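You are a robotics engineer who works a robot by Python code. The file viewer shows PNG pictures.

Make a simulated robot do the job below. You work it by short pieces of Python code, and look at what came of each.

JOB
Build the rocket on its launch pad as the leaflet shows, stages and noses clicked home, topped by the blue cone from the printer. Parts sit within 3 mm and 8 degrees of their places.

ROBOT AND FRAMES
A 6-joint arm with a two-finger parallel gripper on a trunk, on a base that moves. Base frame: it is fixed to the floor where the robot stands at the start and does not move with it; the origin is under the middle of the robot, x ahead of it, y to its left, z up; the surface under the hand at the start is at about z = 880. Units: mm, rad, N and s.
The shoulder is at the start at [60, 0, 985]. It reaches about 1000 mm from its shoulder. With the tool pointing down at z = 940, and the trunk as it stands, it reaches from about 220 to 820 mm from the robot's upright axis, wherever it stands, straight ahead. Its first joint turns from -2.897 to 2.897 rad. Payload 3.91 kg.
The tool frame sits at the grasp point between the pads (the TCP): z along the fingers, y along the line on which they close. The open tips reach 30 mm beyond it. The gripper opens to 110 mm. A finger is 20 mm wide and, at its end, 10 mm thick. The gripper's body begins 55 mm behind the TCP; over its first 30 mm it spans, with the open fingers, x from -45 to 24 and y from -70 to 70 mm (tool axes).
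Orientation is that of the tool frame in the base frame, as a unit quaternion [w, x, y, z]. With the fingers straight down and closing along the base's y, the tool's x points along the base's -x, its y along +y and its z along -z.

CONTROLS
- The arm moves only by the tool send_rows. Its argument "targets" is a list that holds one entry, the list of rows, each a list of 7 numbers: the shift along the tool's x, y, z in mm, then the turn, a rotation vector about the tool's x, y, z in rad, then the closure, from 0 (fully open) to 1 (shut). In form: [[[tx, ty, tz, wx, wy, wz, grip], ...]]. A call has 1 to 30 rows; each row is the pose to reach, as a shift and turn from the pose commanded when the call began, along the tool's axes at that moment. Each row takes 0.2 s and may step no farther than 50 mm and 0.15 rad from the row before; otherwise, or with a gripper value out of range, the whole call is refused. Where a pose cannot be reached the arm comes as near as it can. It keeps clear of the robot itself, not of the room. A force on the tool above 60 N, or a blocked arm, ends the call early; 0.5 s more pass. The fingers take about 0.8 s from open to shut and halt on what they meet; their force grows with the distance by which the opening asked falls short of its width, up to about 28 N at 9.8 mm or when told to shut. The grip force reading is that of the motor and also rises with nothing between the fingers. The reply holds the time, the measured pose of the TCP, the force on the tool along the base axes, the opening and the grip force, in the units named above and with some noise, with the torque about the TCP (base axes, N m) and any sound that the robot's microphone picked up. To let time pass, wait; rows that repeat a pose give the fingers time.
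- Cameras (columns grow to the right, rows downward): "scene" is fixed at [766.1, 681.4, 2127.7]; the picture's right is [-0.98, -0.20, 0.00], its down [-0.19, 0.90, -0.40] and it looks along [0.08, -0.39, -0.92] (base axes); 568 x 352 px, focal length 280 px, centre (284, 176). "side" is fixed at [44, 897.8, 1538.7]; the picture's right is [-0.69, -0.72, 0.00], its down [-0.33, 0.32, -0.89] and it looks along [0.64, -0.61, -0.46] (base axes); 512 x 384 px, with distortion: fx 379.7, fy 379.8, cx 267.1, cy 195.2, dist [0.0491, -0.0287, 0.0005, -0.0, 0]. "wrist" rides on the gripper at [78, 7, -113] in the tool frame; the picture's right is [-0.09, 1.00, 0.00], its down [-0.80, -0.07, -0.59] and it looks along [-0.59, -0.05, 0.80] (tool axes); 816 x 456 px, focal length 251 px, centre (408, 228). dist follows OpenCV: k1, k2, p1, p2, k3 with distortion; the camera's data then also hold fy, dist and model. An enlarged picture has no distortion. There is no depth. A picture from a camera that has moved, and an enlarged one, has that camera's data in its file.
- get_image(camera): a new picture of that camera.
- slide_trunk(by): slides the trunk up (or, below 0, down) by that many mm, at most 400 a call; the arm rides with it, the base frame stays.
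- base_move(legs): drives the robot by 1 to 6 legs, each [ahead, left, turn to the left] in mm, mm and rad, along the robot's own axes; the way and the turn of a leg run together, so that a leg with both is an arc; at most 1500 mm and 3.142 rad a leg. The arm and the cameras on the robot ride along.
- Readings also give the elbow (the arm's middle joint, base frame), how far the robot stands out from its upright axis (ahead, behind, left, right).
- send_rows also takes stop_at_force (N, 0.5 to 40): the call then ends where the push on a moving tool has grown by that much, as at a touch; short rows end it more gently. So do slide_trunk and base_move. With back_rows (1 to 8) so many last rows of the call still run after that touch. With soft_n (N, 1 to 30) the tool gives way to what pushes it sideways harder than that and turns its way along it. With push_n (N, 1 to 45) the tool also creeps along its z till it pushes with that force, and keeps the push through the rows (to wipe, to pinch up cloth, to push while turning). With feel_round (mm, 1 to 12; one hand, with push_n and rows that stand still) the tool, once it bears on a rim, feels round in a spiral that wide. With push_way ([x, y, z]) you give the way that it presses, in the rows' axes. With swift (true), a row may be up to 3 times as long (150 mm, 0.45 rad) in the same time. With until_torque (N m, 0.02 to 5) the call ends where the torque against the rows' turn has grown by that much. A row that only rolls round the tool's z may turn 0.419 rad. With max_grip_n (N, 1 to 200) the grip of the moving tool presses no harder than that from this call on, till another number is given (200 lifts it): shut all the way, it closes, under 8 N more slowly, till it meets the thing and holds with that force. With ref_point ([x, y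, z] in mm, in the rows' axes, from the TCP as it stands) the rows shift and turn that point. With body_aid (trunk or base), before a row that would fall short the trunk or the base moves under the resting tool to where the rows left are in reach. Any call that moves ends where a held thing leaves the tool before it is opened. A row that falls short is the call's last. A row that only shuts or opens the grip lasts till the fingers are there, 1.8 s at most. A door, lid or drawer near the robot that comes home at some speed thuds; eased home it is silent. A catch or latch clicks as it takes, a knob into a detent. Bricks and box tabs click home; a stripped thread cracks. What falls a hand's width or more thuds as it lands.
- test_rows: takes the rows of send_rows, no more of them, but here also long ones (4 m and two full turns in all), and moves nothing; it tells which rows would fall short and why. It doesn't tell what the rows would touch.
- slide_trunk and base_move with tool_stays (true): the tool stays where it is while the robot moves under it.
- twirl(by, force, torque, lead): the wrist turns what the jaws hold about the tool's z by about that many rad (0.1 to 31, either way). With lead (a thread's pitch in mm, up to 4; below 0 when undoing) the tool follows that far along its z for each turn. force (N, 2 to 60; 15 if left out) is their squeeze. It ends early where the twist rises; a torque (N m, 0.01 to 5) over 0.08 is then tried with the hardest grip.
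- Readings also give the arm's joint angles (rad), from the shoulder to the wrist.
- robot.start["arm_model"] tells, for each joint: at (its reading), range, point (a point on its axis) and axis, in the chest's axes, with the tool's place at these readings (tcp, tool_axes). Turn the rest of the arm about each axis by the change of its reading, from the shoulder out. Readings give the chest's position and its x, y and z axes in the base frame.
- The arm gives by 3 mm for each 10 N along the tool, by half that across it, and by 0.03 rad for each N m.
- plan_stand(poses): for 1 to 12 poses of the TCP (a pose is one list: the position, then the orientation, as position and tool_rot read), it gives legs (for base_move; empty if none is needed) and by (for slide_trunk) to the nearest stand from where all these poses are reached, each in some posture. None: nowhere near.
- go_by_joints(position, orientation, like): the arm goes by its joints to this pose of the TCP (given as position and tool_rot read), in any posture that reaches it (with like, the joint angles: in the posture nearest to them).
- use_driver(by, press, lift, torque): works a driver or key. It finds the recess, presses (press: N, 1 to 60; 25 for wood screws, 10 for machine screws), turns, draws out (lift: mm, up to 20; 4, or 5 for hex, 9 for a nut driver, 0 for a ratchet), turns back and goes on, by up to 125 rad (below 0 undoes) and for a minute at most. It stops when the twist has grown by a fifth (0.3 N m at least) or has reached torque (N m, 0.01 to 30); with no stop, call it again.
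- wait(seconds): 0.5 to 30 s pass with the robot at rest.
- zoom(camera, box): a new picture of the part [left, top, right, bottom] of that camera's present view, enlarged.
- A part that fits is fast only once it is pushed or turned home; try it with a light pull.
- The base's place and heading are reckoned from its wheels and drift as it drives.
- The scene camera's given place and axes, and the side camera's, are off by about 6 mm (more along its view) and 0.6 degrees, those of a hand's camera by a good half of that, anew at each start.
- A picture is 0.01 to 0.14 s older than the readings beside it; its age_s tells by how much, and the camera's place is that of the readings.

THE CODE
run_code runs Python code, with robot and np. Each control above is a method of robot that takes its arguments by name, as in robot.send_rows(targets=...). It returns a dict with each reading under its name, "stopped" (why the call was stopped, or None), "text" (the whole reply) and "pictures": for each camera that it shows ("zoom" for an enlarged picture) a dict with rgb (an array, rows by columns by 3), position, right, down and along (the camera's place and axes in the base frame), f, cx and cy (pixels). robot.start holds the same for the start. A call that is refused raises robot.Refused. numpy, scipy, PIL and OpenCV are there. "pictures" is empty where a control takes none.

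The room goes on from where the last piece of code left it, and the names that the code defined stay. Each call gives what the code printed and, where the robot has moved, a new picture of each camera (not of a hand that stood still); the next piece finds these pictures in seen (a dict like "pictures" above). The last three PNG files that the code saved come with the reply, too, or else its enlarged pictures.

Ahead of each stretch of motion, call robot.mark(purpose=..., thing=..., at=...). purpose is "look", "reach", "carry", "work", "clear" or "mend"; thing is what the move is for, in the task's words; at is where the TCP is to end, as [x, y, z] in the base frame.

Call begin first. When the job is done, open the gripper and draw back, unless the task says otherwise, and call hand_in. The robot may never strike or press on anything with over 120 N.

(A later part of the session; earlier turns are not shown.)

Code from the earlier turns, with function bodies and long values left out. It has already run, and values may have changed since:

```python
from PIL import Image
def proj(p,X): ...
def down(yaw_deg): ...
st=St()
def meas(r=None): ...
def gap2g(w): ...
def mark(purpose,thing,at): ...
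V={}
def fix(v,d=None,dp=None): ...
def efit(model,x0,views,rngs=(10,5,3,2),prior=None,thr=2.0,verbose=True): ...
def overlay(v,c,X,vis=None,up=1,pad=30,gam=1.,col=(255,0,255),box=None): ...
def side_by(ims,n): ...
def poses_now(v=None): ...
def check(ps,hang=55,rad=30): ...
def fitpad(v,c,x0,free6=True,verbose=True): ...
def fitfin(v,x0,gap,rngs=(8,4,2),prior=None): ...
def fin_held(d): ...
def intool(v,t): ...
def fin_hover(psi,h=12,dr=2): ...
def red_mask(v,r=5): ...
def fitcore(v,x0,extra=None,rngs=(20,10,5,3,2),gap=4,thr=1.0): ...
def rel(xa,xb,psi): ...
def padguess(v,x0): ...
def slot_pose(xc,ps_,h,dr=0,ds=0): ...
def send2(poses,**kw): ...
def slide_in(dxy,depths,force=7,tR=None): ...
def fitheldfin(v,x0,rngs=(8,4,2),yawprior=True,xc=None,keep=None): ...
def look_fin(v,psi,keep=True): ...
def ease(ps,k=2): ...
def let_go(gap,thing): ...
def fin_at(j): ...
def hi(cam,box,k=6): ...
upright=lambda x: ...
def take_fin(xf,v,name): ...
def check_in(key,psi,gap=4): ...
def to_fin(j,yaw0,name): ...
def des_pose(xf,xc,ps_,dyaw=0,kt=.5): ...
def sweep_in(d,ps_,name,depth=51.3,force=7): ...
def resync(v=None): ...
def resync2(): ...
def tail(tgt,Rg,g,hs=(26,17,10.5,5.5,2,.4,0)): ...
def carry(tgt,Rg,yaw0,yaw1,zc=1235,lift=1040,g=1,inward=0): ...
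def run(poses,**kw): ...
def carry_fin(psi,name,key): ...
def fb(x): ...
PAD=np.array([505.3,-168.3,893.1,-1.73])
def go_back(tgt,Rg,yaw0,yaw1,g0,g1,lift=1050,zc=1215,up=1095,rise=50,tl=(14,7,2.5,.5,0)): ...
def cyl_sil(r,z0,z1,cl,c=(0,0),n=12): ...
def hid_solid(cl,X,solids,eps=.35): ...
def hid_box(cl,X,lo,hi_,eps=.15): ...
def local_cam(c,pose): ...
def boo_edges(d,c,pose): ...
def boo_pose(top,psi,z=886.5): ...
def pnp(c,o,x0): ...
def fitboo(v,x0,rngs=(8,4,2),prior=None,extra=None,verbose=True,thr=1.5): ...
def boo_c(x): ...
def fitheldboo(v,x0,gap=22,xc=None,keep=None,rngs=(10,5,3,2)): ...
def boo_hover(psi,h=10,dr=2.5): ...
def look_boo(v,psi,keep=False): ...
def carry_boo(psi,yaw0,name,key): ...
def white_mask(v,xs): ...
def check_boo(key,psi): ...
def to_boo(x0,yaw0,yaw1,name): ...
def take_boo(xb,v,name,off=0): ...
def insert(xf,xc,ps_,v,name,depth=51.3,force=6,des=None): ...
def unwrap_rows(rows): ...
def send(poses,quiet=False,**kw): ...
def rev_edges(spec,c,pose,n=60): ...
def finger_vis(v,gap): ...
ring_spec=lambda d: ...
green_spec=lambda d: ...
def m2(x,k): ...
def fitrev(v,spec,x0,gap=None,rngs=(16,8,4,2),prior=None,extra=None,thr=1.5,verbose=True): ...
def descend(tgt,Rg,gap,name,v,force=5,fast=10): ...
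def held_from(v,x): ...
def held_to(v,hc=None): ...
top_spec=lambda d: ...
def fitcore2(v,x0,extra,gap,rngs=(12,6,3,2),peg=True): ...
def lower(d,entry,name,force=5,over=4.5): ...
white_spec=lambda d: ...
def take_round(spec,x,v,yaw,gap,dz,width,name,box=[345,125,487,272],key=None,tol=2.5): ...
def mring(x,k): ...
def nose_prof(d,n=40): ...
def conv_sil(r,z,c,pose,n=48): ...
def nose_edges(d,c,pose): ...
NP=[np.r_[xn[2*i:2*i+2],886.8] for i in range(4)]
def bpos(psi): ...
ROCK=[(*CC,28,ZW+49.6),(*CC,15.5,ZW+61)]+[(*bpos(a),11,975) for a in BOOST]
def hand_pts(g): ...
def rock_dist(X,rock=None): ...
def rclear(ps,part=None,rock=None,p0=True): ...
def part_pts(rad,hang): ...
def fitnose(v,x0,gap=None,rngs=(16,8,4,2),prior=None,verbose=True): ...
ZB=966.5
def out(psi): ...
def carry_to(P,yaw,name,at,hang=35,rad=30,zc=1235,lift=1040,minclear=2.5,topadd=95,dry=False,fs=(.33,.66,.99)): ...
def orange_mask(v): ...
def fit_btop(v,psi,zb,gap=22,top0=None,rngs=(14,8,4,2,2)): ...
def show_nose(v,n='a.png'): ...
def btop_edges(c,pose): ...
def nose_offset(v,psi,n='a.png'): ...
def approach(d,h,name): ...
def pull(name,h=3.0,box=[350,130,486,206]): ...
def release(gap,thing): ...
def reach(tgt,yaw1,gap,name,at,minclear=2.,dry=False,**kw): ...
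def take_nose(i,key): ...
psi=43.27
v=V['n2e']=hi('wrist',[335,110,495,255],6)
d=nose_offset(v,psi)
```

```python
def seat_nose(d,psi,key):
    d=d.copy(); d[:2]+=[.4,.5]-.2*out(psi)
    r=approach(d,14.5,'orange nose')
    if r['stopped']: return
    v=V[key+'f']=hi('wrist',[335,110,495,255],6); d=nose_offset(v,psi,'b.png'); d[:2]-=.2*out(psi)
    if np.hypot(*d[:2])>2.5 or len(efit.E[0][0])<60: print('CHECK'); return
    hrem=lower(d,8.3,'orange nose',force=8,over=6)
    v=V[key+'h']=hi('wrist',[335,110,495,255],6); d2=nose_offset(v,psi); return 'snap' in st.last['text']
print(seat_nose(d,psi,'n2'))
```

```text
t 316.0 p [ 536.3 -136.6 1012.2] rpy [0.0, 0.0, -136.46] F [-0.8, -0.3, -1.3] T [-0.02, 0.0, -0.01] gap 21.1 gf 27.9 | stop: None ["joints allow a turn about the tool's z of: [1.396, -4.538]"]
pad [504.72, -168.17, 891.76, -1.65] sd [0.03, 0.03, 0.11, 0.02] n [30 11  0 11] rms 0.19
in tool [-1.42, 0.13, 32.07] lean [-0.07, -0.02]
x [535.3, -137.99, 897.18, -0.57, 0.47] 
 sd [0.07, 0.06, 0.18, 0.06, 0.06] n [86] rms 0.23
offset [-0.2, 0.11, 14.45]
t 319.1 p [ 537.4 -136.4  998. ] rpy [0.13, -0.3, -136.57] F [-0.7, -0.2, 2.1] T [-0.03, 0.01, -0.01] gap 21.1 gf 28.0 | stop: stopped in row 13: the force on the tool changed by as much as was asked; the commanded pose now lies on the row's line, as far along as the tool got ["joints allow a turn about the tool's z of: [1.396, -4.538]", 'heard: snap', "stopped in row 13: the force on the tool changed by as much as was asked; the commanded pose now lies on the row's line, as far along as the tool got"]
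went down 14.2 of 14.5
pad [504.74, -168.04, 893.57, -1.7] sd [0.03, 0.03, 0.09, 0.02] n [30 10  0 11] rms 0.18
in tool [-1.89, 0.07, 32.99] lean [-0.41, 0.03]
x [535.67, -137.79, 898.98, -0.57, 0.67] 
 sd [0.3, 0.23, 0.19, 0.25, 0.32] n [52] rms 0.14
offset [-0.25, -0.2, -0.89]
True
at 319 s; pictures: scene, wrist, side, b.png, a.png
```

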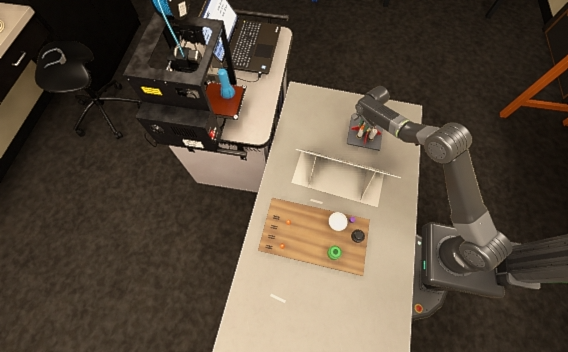

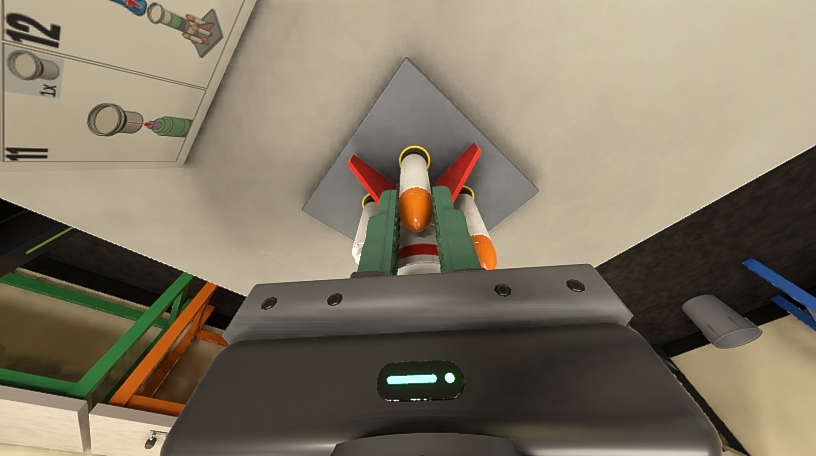

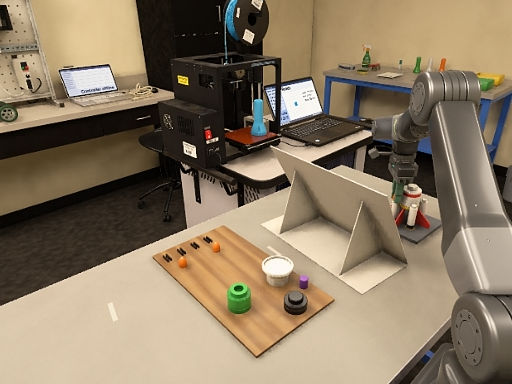

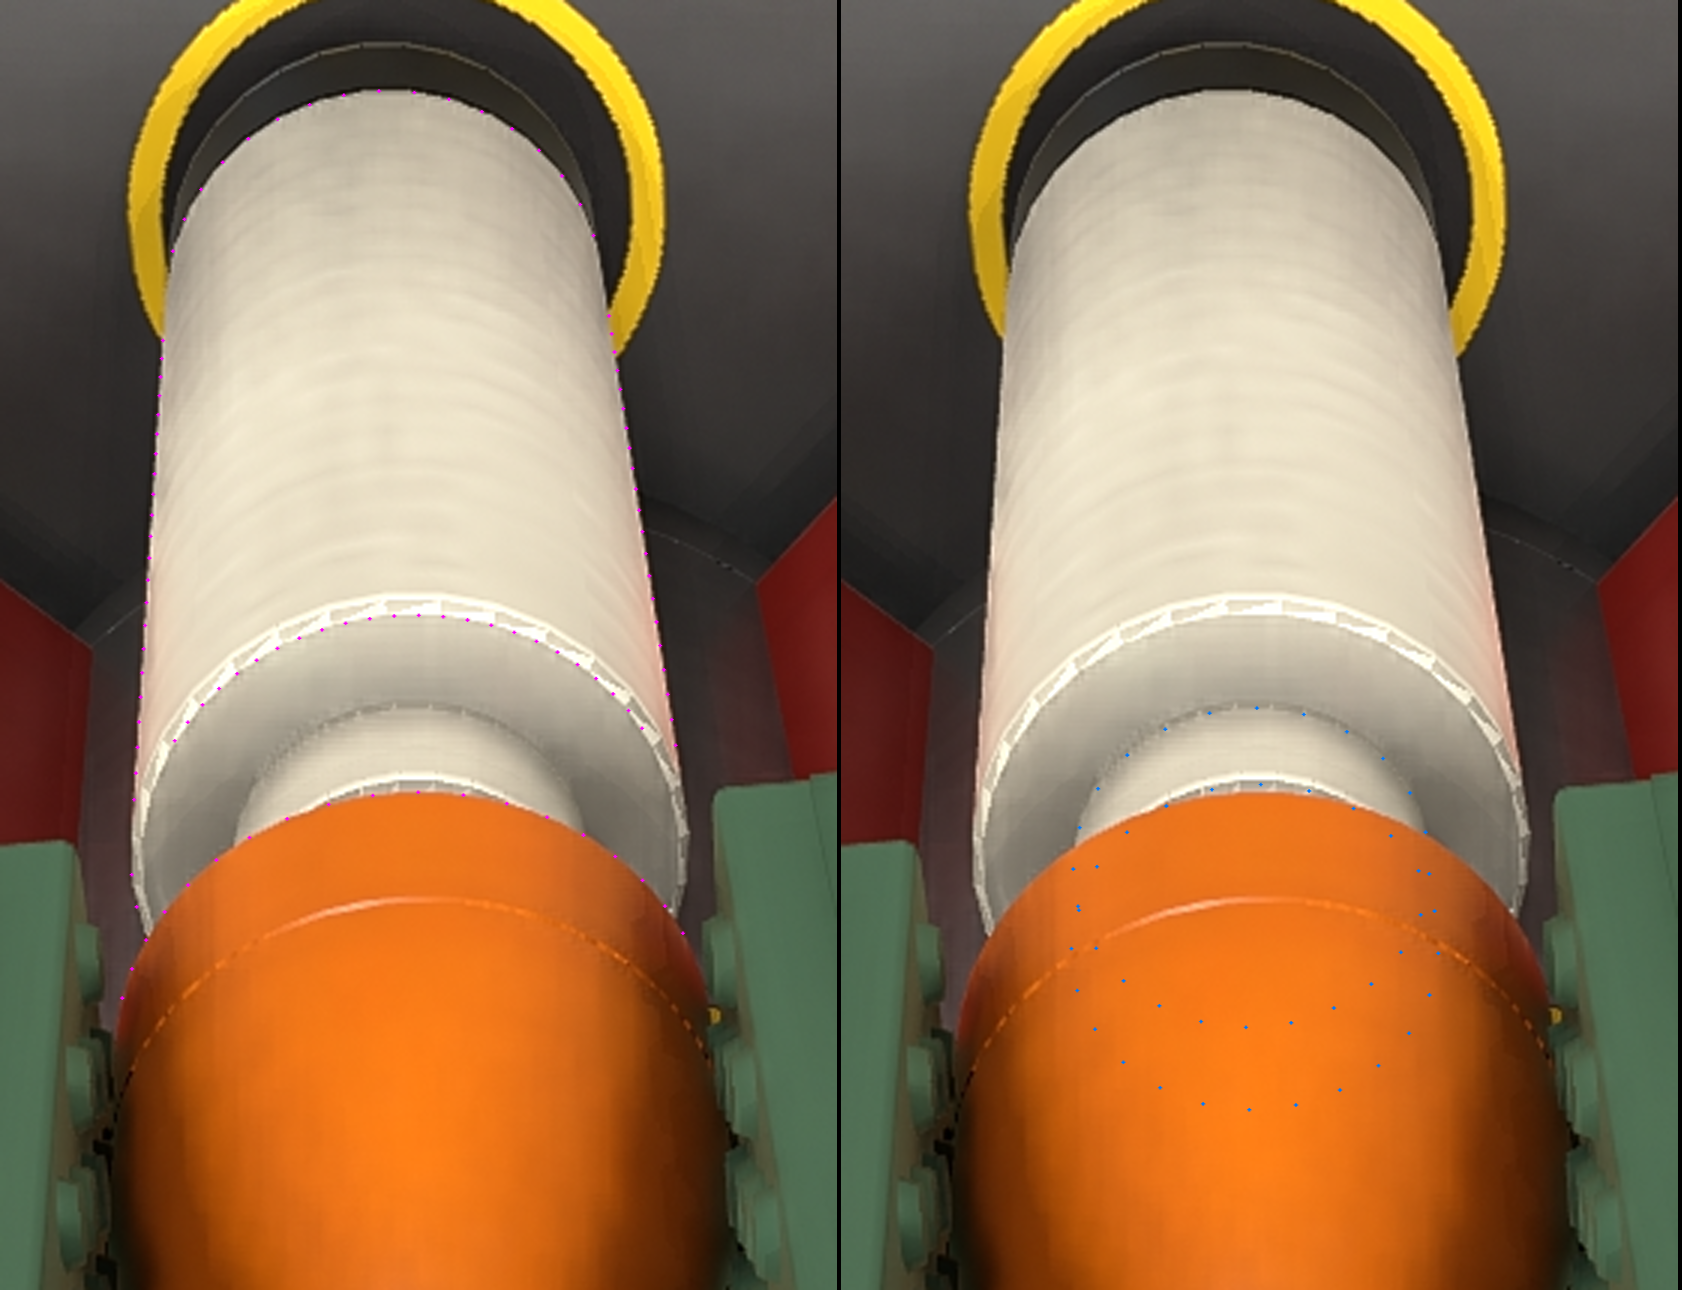

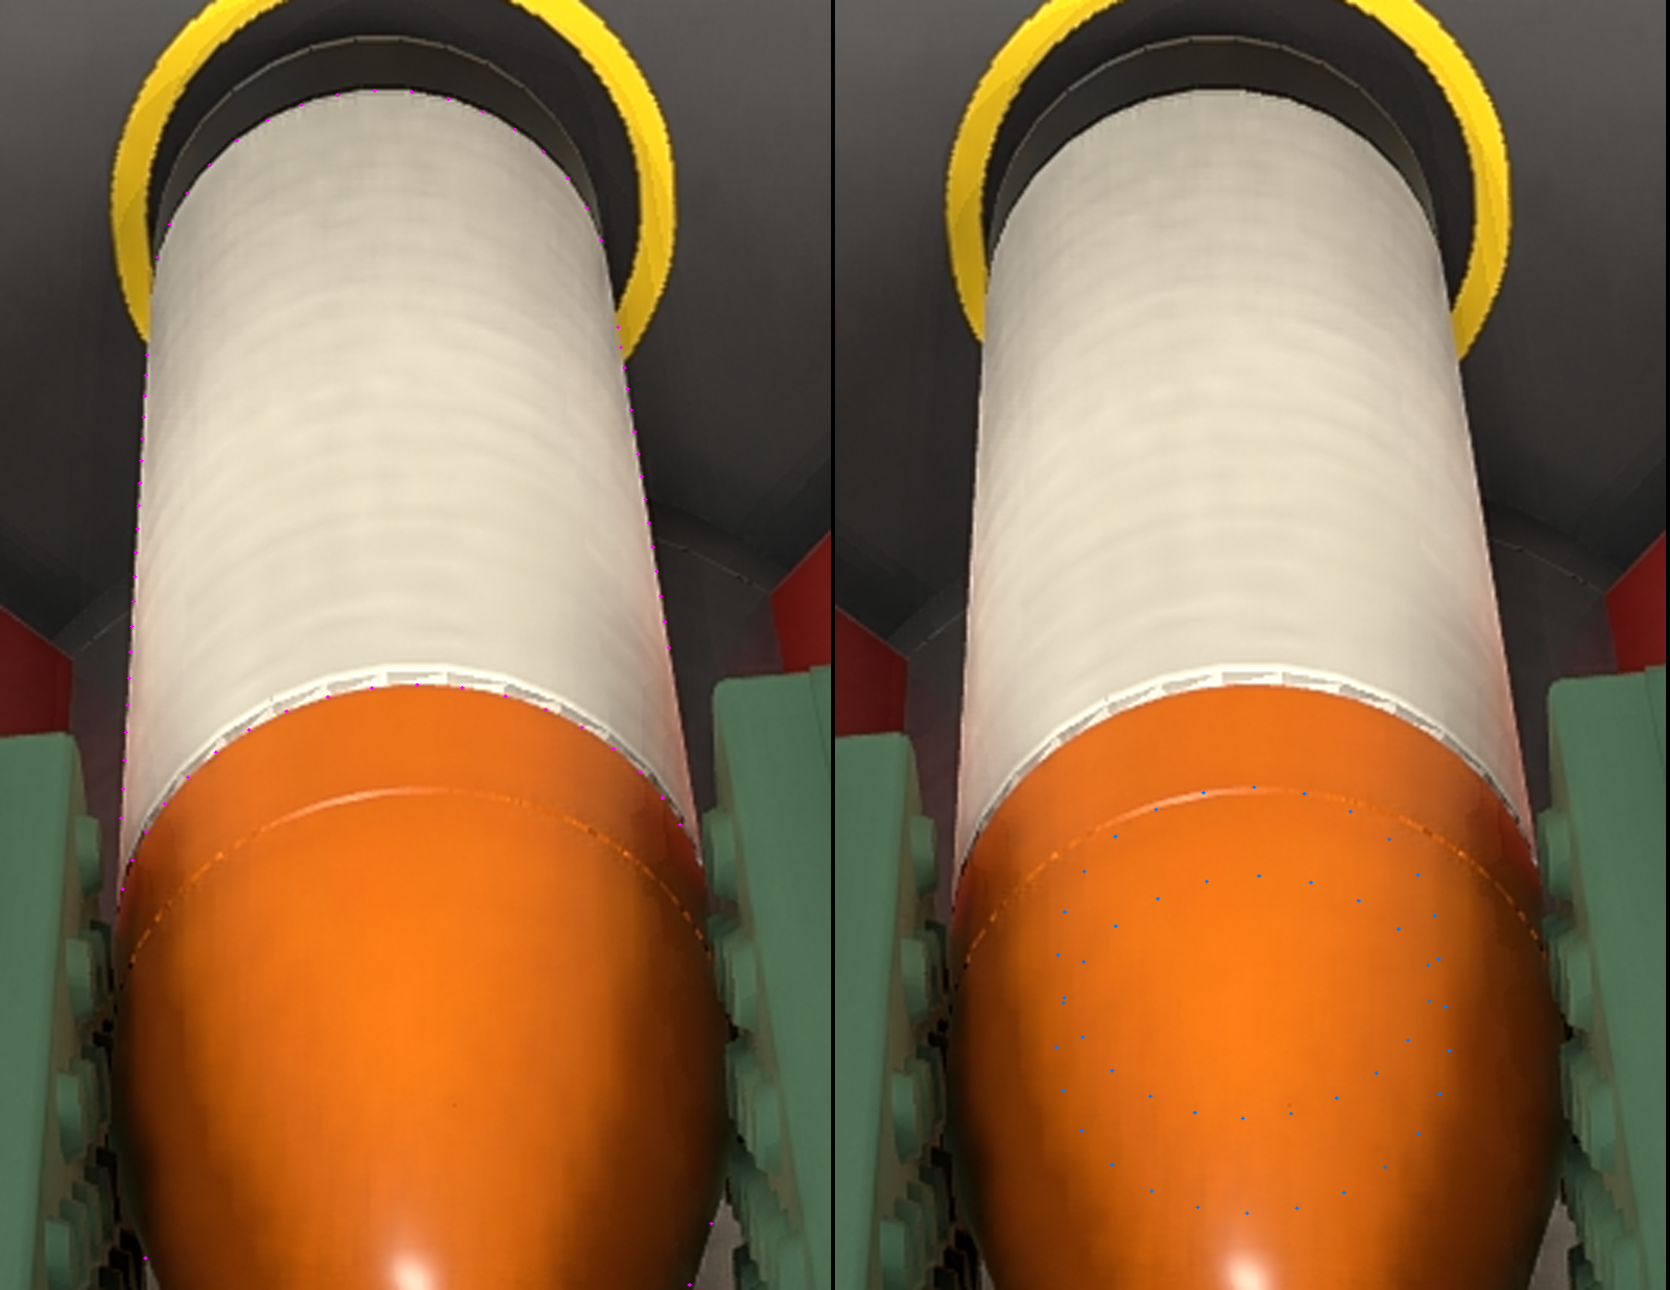

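```python
def show_nose(v,n='a.png'):
    if n!='a.png': return
    c=fix(v); X=np.vstack([fit_btop.X,fitnose.X]); uv=proj(c,X); box=[int(uv[:,0].min()-40),int(uv[:,1].min()-30),int(uv[:,0].max()+40),int(uv[:,1].min()+370)]
    side_by([overlay(v,c,X,up=2,box=box),overlay(v,c,fit_btop.ex,up=2,box=box,col=(0,120,255))],n)
import re
def meanF(r=None):
    r=r or st.last; m=re.search(r'mean force: \[(.*?)\]',r['text']); return np.array([float(a) for a in m.group(1).split(',')]) if m else np.array(r['force'])
pull('orange nose',3.2); print(meanF())
if meanF()[2]<-1.8:
    release(33,'orange nose'); 
    reach(NP[1]+[0,0,32+45],-25,38,'orange nose',NP[1]+[0,0,32],rise=105); ROCK.append((*bpos(psi),11,997))
    take_nose(1,'n3');
```

```text
t 319.9 p [ 536.1 -137.7  999.9] rpy [0.04, 0.11, -136.57] F [-0.5, -2.7, -3.9] T [-0.13, 0.02, 0.0] gap 21.1 gf 27.7 | stop: None ['mean force: [-1.45, -2.42, -3.39]', "joints allow a turn about the tool's z of: [1.396, -4.538]"]
[-1.4 -2.4 -3.4]
t 320.8 p [ 537.2 -136.8  999.3] rpy [0.0, 0.0, -136.57] F [0.1, 0.4, 0.1] T [0.01, 0.0, -0.01] gap 32.8 gf 0.1 | stop: None ["joints allow a turn about the tool's z of: [1.396, -4.538]"]
rows 28 ikerr 0.0 hand-leaflet 40 arm-leaflet 135 maxdq 0.11 q4min 0.62 q6max 1.58 q7 0.51..1.62
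[  3.7   8.8  20.5  54.8  91.6 122.8 153.  183.  213.4]
t 327.1 p [803.2 373.3 965. ] rpy [-0.11, -0.02, -25.07] F [-0.2, 0.3, -0.2] T [-0.01, 0.0, 0.03] gap 37.7 gf 0.1 | stop: None ["joints allow a turn about the tool's z of: [2.443, -3.491]"]
cmd [803.64, 374.67, 963.8] [0.0, 0.0, -25.0] | cam [804.1, 373.62, 964.56] [-0.3, -0.16, -25.01] | tcp [803.2 373.3 965. ] [-0.11, -0.02, -25.07] | fk [804.  374.6 964.4] [-0.23, 0.03, -25.03]
x [804.4, 374.03, 887.14] 
 sd [0.13, 0.08, 0.35] n [40] rms 0.35
t 329.4 p [805.5 373.6 919.6] rpy [-0.11, -0.02, -25.07] F [-0.1, -0.3, -0.5] T [-0.04, 0.01, 0.01] gap 37.7 gf 0.0 | stop: None ["joints allow a turn about the tool's z of: [2.443, -3.491]"]
x [804.7, 373.26, 888.12] 
 sd [0.11, 0.06, 0.22] n [40] rms 0.43
in tool [0.77, -0.44, 33.35] lean [-0.1, -0.28]
t 330.2 p [805.5 373.5 919.8] rpy [-0.14, 0.09, -25.07] F [-0.3, 0.0, -0.3] T [0.0, -0.02, 0.04] gap 20.8 gf 27.6 | stop: None ['mean force: [0.2, 0.04, -0.1]', "joints allow a turn about the tool's z of: [2.443, -3.491]"]
x [804.78, 373.82, 888.6] 
 sd [0.11, 0.07, 0.22] n [33] rms 0.39
in tool [0.91, 0.13, 33.01] lean [-0.05, -0.31]
at 330 s; pictures: scene, wrist, side, a.png
```

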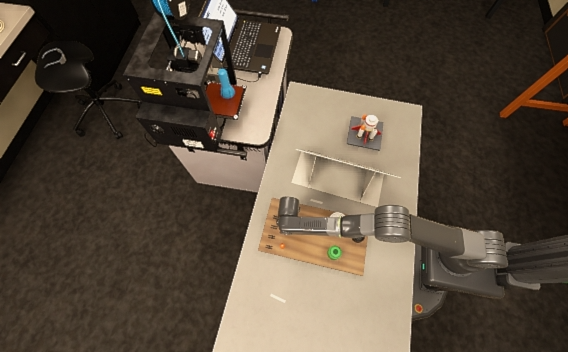

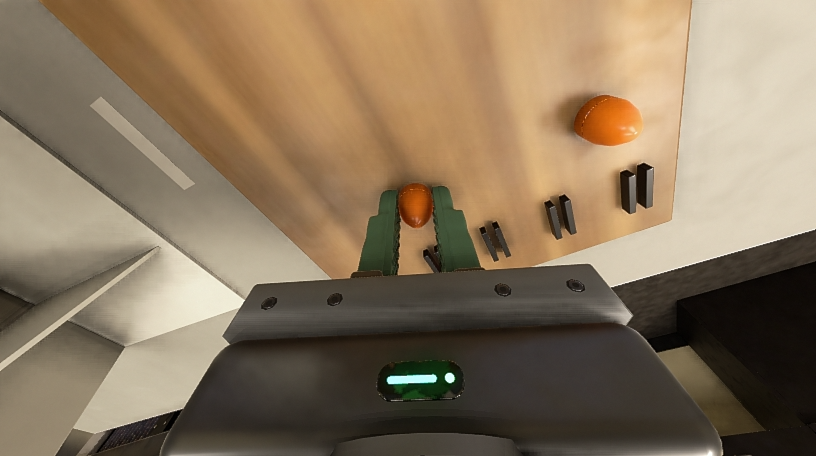

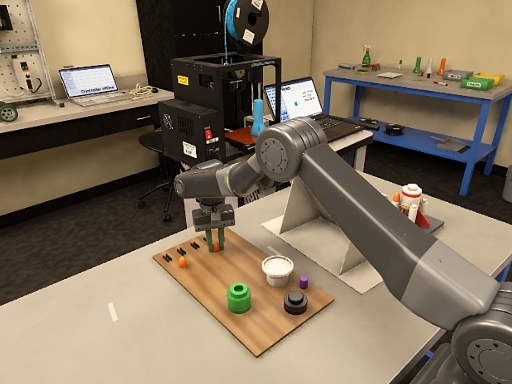

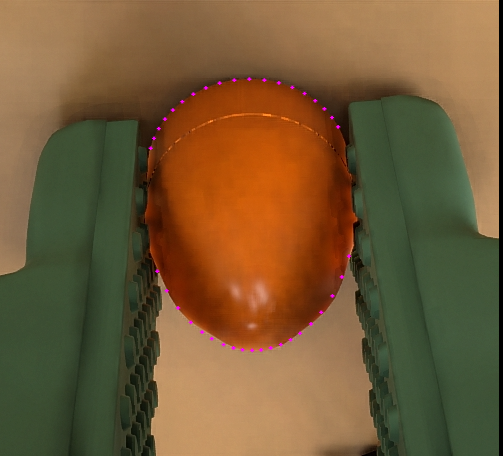

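```python
psi=133.27
carry_to(np.r_[bpos(psi)+2.0*out(psi),ZB+26],psi-180,'orange nose',np.r_[bpos(psi),ZB+32],hang=34,rad=11,zc=1215,topadd=110)
v=V['n3e']=hi('wrist',[335,110,495,255],6); d=nose_offset(v,psi)
```

```text
rows 30 ikerr 0.0 hand-leaflet 36 arm-leaflet 166 maxdq 0.08 q4min 0.63 q6max 1.53 q7 -0.02..0.51
[ 476.1 -136.1 1025.5] [162.4 127.6  95.2  56.3  27.5  20.1  12.5   5.    4.1   4.1   4.1   4.1
   4.1]
t 337.3 p [ 475.1 -135.7 1023.8] rpy [-0.06, -0.15, -46.77] F [-0.8, 0.5, 0.4] T [0.0, 0.01, 0.0] gap 20.8 gf 28.0 | stop: None ["joints allow a turn about the tool's z of: [2.967, -2.967]"]
cmd [476.07, -136.12, 1025.51] [0.0, 0.0, -46.73] | cam [474.22, -135.07, 1023.65] [-0.23, -0.09, -46.79] | tcp [ 475.1 -135.7 1023.8] [-0.06, -0.15, -46.77] | fk [ 474.4 -134.3 1024.6] [-0.09, -0.12, -46.81]
pad [504.51, -168.15, 892.12, -1.7] sd [0.03, 0.03, 0.12, 0.02] n [12 30 12  0] rms 0.25
in tool [1.0, 0.14, 32.79] lean [-0.09, -0.23]
x [475.02, -136.33, 897.43, -1.21, -0.63] 
 sd [0.06, 0.07, 0.18, 0.06, 0.06] n [90] rms 0.35
offset [-1.45, 1.96, 25.63]
at 337 s; pictures: scene, wrist, side, a.png
```

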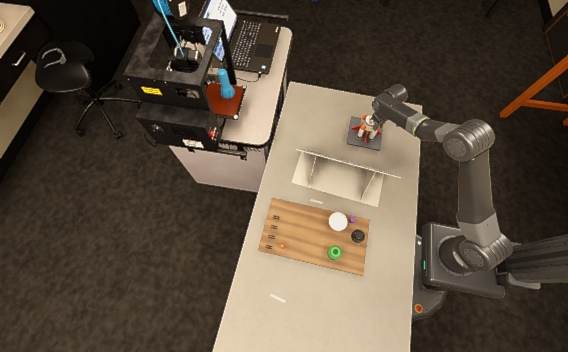

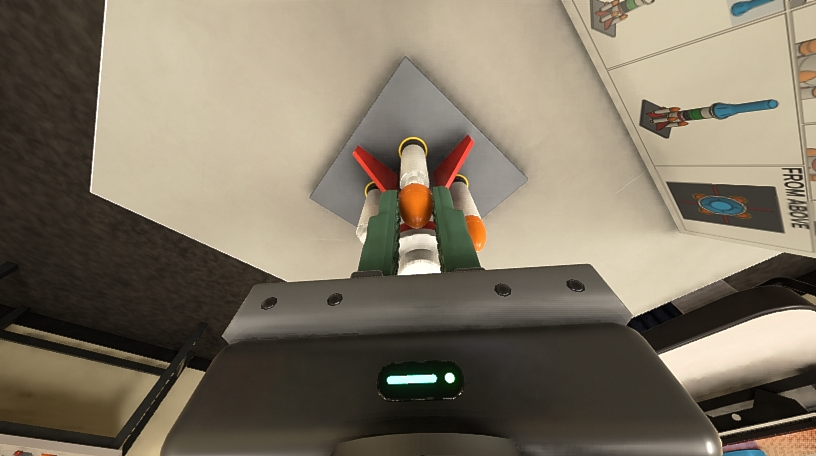

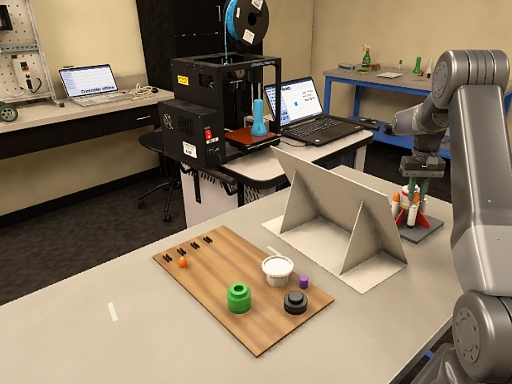

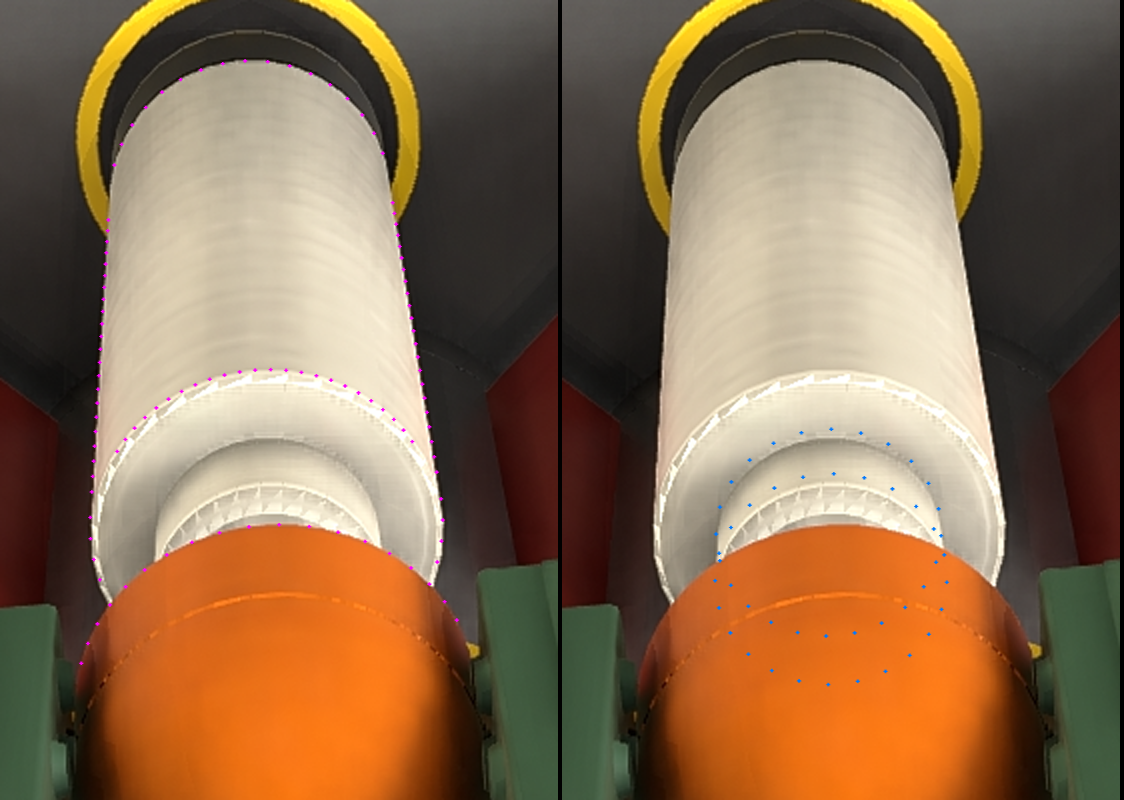

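```python
d[:2]+=.6*out(psi)+[.3,.3]
approach(d,14.5,'orange nose')
v=V['n3f']=hi('wrist',[335,110,495,255],6); d=nose_offset(v,psi)
```

```text
t 338.7 p [ 477.1 -138.  1013. ] rpy [-0.06, -0.15, -46.77] F [0.5, -0.5, 0.2] T [0.0, -0.02, 0.02] gap 20.8 gf 27.8 | stop: None ["joints allow a turn about the tool's z of: [2.967, -2.967]"]
pad [505.49, -167.93, 892.15, -1.77] sd [0.03, 0.03, 0.11, 0.02] n [11 30 11  0] rms 0.2
in tool [0.96, 0.13, 32.9] lean [-0.21, -0.12]
x [476.38, -136.67, 897.57, -0.6, -0.22] 
 sd [0.06, 0.06, 0.18, 0.05, 0.06] n [87] rms 0.24
offset [0.25, -0.32, 13.82]
at 339 s; pictures: scene, wrist, side, a.png
```

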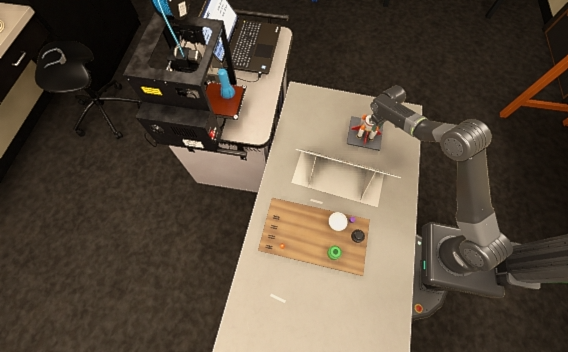

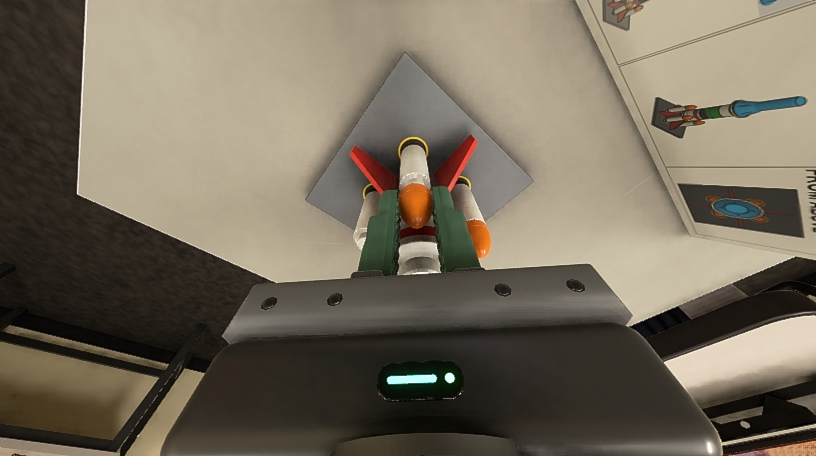

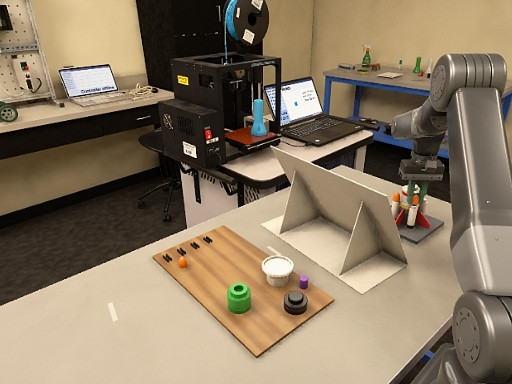

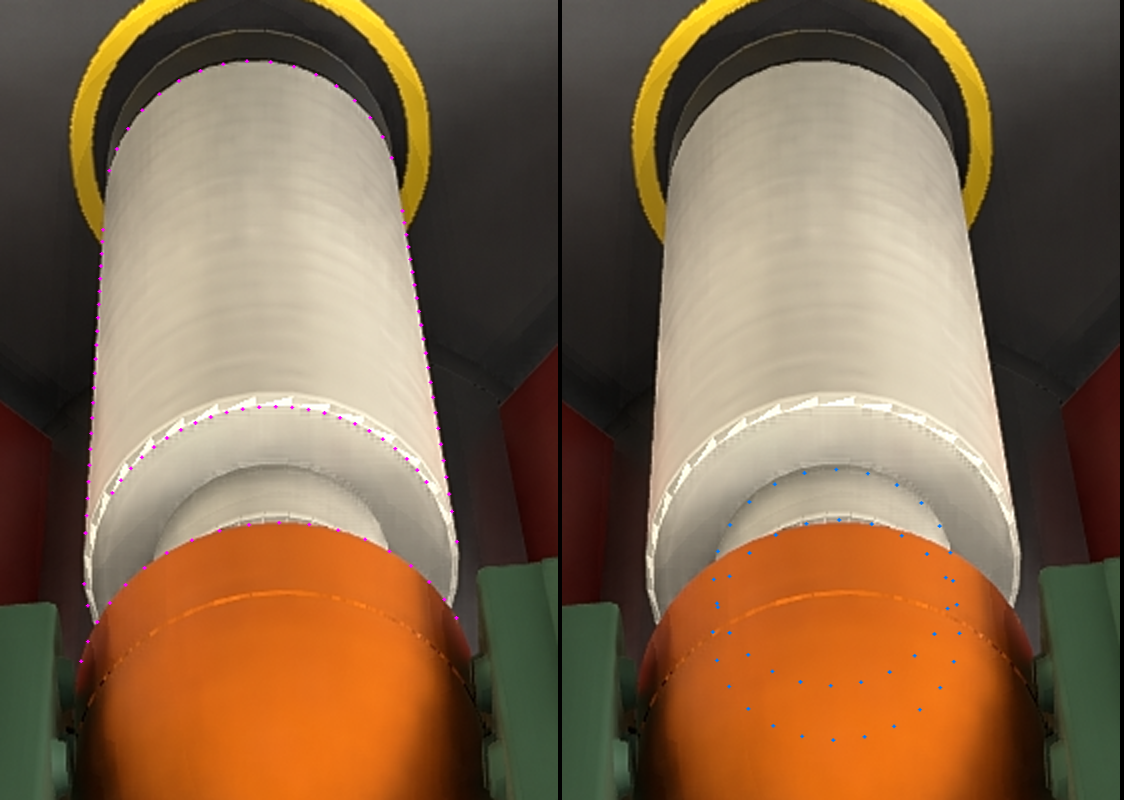

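```python
d[:2]-=.2*out(psi)
hrem=lower(d,8.3,'orange nose',force=8,over=6); snap='snap' in st.last['text']
v=V['n3h']=hi('wrist',[335,110,495,255],6); d2=nose_offset(v,psi)
if snap and d2[2]<0: pull('orange nose',3.2); print(meanF())
```

```text
t 341.9 p [ 477.5 -137.6  998.6] rpy [0.09, -0.21, -46.77] F [0.5, -0.3, 0.6] T [0.01, -0.1, 0.0] gap 20.8 gf 27.6 | stop: stopped in row 13: the force on the tool changed by as much as was asked; the commanded pose now lies on the row's line, as far along as the tool got ["joints allow a turn about the tool's z of: [2.967, -2.967]", 'heard: snap', "stopped in row 13: the force on the tool changed by as much as was asked; the commanded pose now lies on the row's line, as far along as the tool got"]
went down 14.4 of 13.8
pad [506.33, -167.6, 893.09, -1.76] sd [0.03, 0.03, 0.1, 0.02] n [11 30 11  0] rms 0.19
in tool [0.75, 0.14, 33.28] lean [-0.31, -0.01]
x [476.43, -136.51, 898.5, -0.66, -0.29] 
 sd [0.21, 0.25, 0.19, 0.27, 0.22] n [54] rms 0.13
offset [0.27, -0.2, -0.55]
t 342.7 p [ 475.8 -137.6 1000.3] rpy [-0.12, -0.3, -46.77] F [1.6, -0.6, -1.1] T [-0.04, -0.06, 0.0] gap 20.8 gf 28.5 | stop: None ['mean force: [1.89, -1.76, -0.97]', "joints allow a turn about the tool's z of: [2.967, -2.967]"]
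[ 1.9 -1.8 -1. ]
at 343 s; pictures: scene, wrist, side, a.png
```

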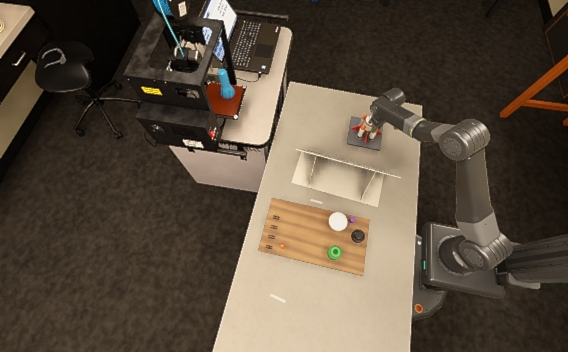

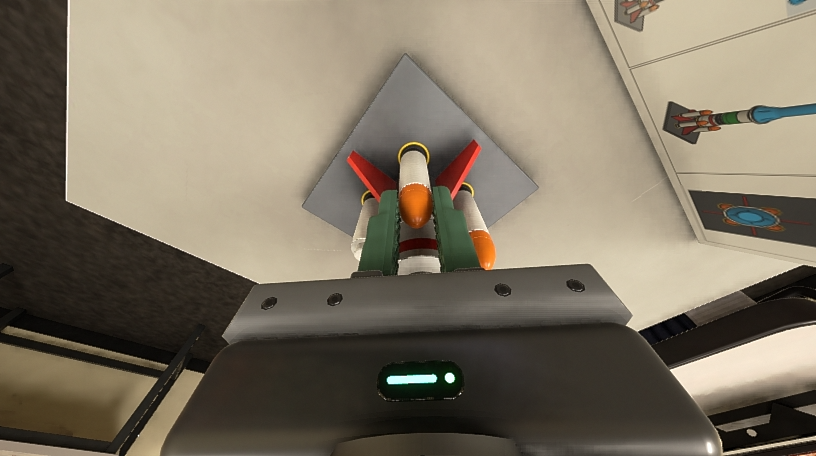

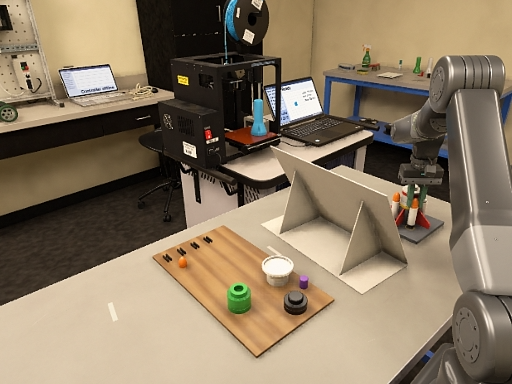

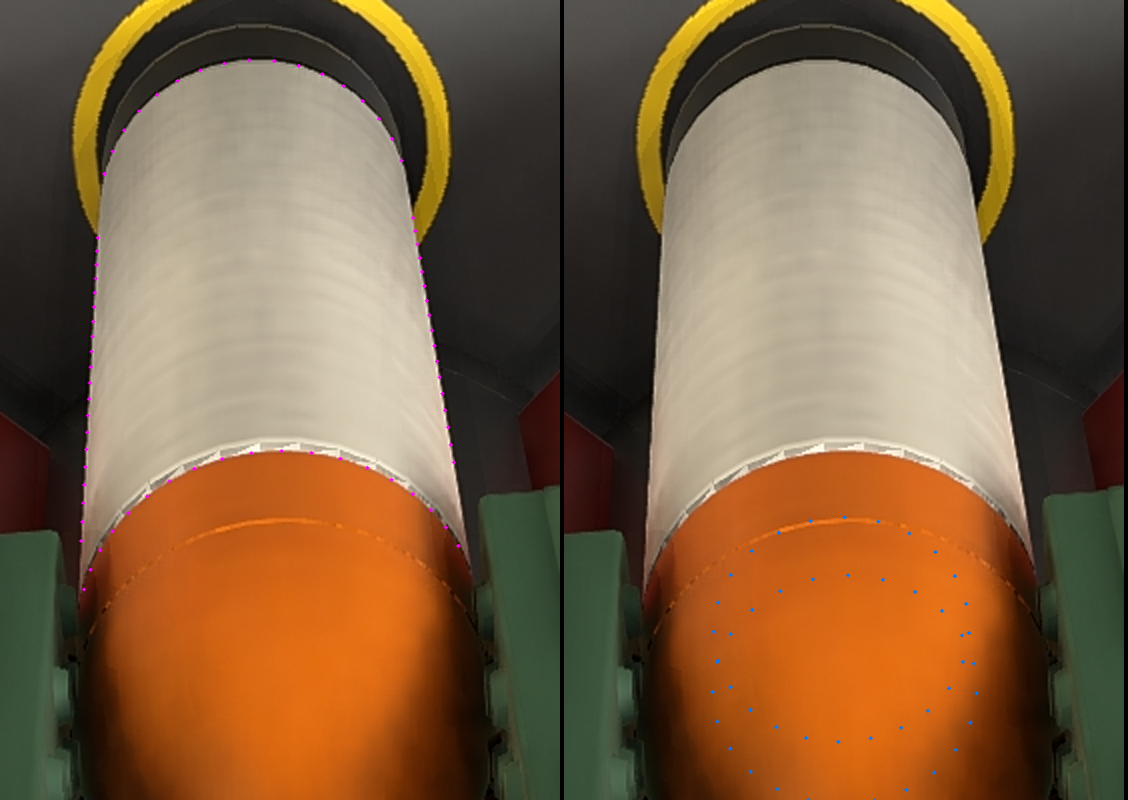

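```python
w=hi('wrist',[335,110,495,255],6); xp=fitpad(w,fix(w),padguess(w,PAD)); xh=fitnose(w,held_to(w)[:3],22.5,rngs=(6,3,2),verbose=False); print('nose over pad',xh[2]-xp[2],'seated: ~72.4')
side_by([V['n3h']['rgb'][170:560,360:620],w['rgb'][170:560,360:620]],'t.png'); Image.open('t.png').resize((1056,780),Image.LANCZOS).save('a.png'); import os; os.remove('t.png')
```

```text
pad [505.4, -168.62, 892.95, -1.69] sd [0.02, 0.03, 0.09, 0.02] n [11 30 11  0] rms 0.14
nose over pad 74.1901419433857 seated: ~72.4
at 343 s; pictures: a.png
```

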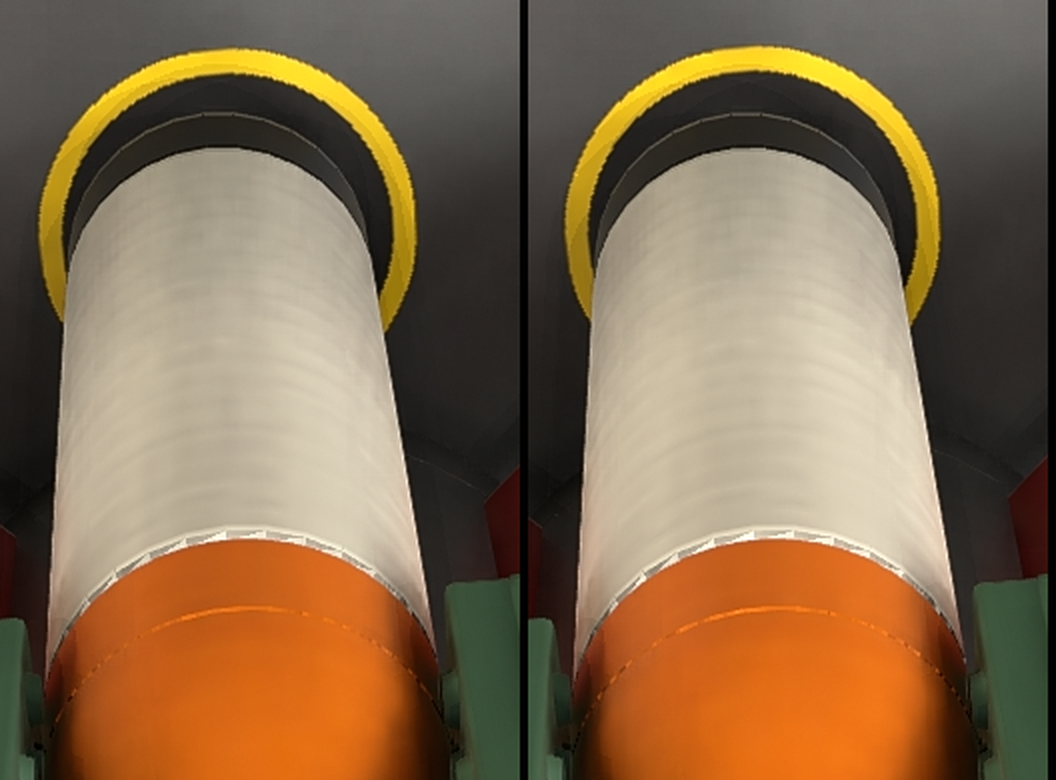

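```python
release(33,'orange nose')
reach(NP[2]+[0,0,32+45],10,38,'orange nose',NP[2]+[0,0,32],rise=105); ROCK.append((*bpos(psi),11,997))
take_nose(2,'n4');
```

```text
t 343.8 p [ 476.9 -137.1  998. ] rpy [0.21, 0.09, -46.77] F [0.3, 0.8, -0.3] T [-0.01, 0.01, 0.02] gap 32.9 gf 0.1 | stop: None ["joints allow a turn about the tool's z of: [2.967, -2.967]"]
rows 29 ikerr 0.0 hand-leaflet 40 arm-leaflet 159 maxdq 0.08 q4min 0.56 q6max 1.57 q7 -0.15..0.05
[  4.7   6.4  21.5  53.6  88.1 121.6 158.2 194.4 224.7]
t 350.5 p [807.9 483.5 963. ] rpy [-0.11, 0.01, 10.1] F [0.3, -0.2, 0.7] T [-0.02, 0.04, 0.01] gap 37.9 gf 0.1 | stop: None ["joints allow a turn about the tool's z of: [2.967, -2.967]"]
cmd [810.13, 482.63, 963.8] [0.0, 0.0, 10.0] | cam [807.67, 482.42, 963.09] [-0.16, 0.02, 10.09] | tcp [807.9 483.5 963. ] [-0.11, 0.01, 10.1] | fk [808.  483.1 963.2] [-0.14, -0.04, 10.07]
x [809.02, 483.01, 887.46] 
 sd [0.16, 0.04, 0.37] n [41] rms 0.43
t 352.9 p [810.7 483.3 919.3] rpy [-0.11, 0.01, 10.1] F [0.8, 0.3, -0.5] T [0.04, -0.04, 0.0] gap 37.9 gf 0.0 | stop: None ["joints allow a turn about the tool's z of: [2.967, -2.967]"]
x [809.28, 483.29, 888.79] 
 sd [0.12, 0.03, 0.2] n [43] rms 0.45
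in tool [0.61, 0.27, 32.33] lean [-0.07, -0.23]
t 353.6 p [810.8 483.6 919.2] rpy [-0.1, 0.12, 10.1] F [0.2, 0.5, -1.0] T [0.0, 0.0, 0.01] gap 20.9 gf 27.9 | stop: None ['mean force: [0.08, -0.09, -0.17]', "joints allow a turn about the tool's z of: [2.967, -2.967]"]
x [809.16, 483.46, 888.92] 
 sd [0.12, 0.04, 0.22] n [33] rms 0.4
in tool [0.81, 0.15, 32.12] lean [-0.01, -0.25]
at 354 s; pictures: scene, wrist, side, a.png
```

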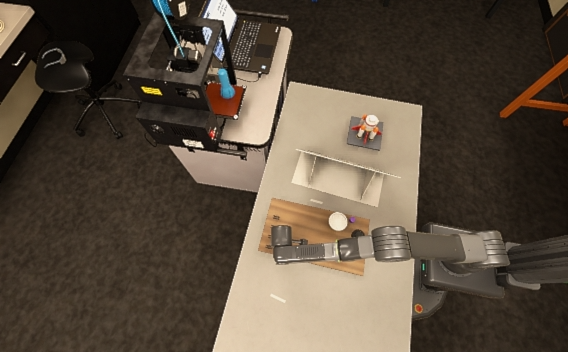

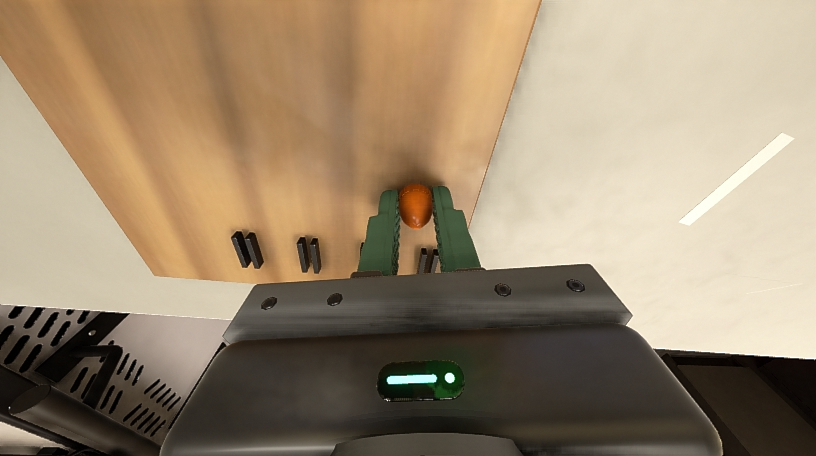

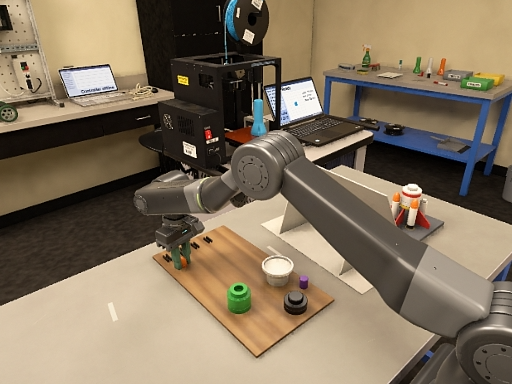

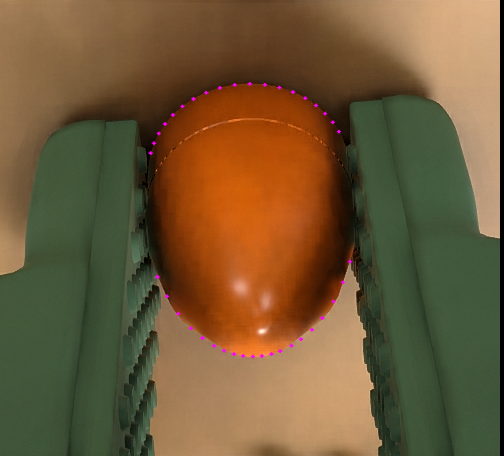

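```python
psi=-136.73
carry_to(np.r_[bpos(psi)+2.0*out(psi),ZB+26],psi+180,'orange nose',np.r_[bpos(psi),ZB+32],hang=33,rad=11,zc=1215,topadd=110)
v=V['n4e']=hi('wrist',[335,110,495,255],6); d=nose_offset(v,psi)
```

```text
rows 32 ikerr 0.0 hand-leaflet 37 arm-leaflet 146 maxdq 0.11 q4min 0.56 q6max 1.54 q7 -1.65..0.05
[ 474.4 -197.1 1024.6] [131.9 108.1  90.2  57.3  27.9  20.2  12.5   5.    4.2   4.2   4.2   4.2
   4.2]
t 361.3 p [ 475.  -196.1 1022.6] rpy [0.0, 0.0, 43.18] F [-0.5, 0.4, -0.1] T [-0.02, 0.02, -0.01] gap 21.1 gf 28.0 | stop: None ["joints allow a turn about the tool's z of: [4.538, -1.222]"]
cmd [474.35, -197.11, 1024.62] [0.0, 0.0, 43.27] | cam [475.1, -196.88, 1023.71] [0.09, -0.02, 43.26] | tcp [ 475.  -196.1 1022.6] [0.0, 0.0, 43.18] | fk [ 474.7 -194.8 1024.2] [0.06, -0.03, 43.22]
pad [506.65, -168.15, 893.11, -1.67] sd [0.03, 0.03, 0.11, 0.02] n [ 0 11 30 12] rms 0.18
in tool [0.8, 0.14, 32.03] lean [-0.02, 0.09]
x [475.19, -196.96, 898.49, 0.64, -0.48] 
 sd [0.06, 0.06, 0.18, 0.06, 0.05] n [94] rms 0.26
offset [-0.79, -0.32, 25.39]
at 361 s; pictures: scene, wrist, side, a.png
```

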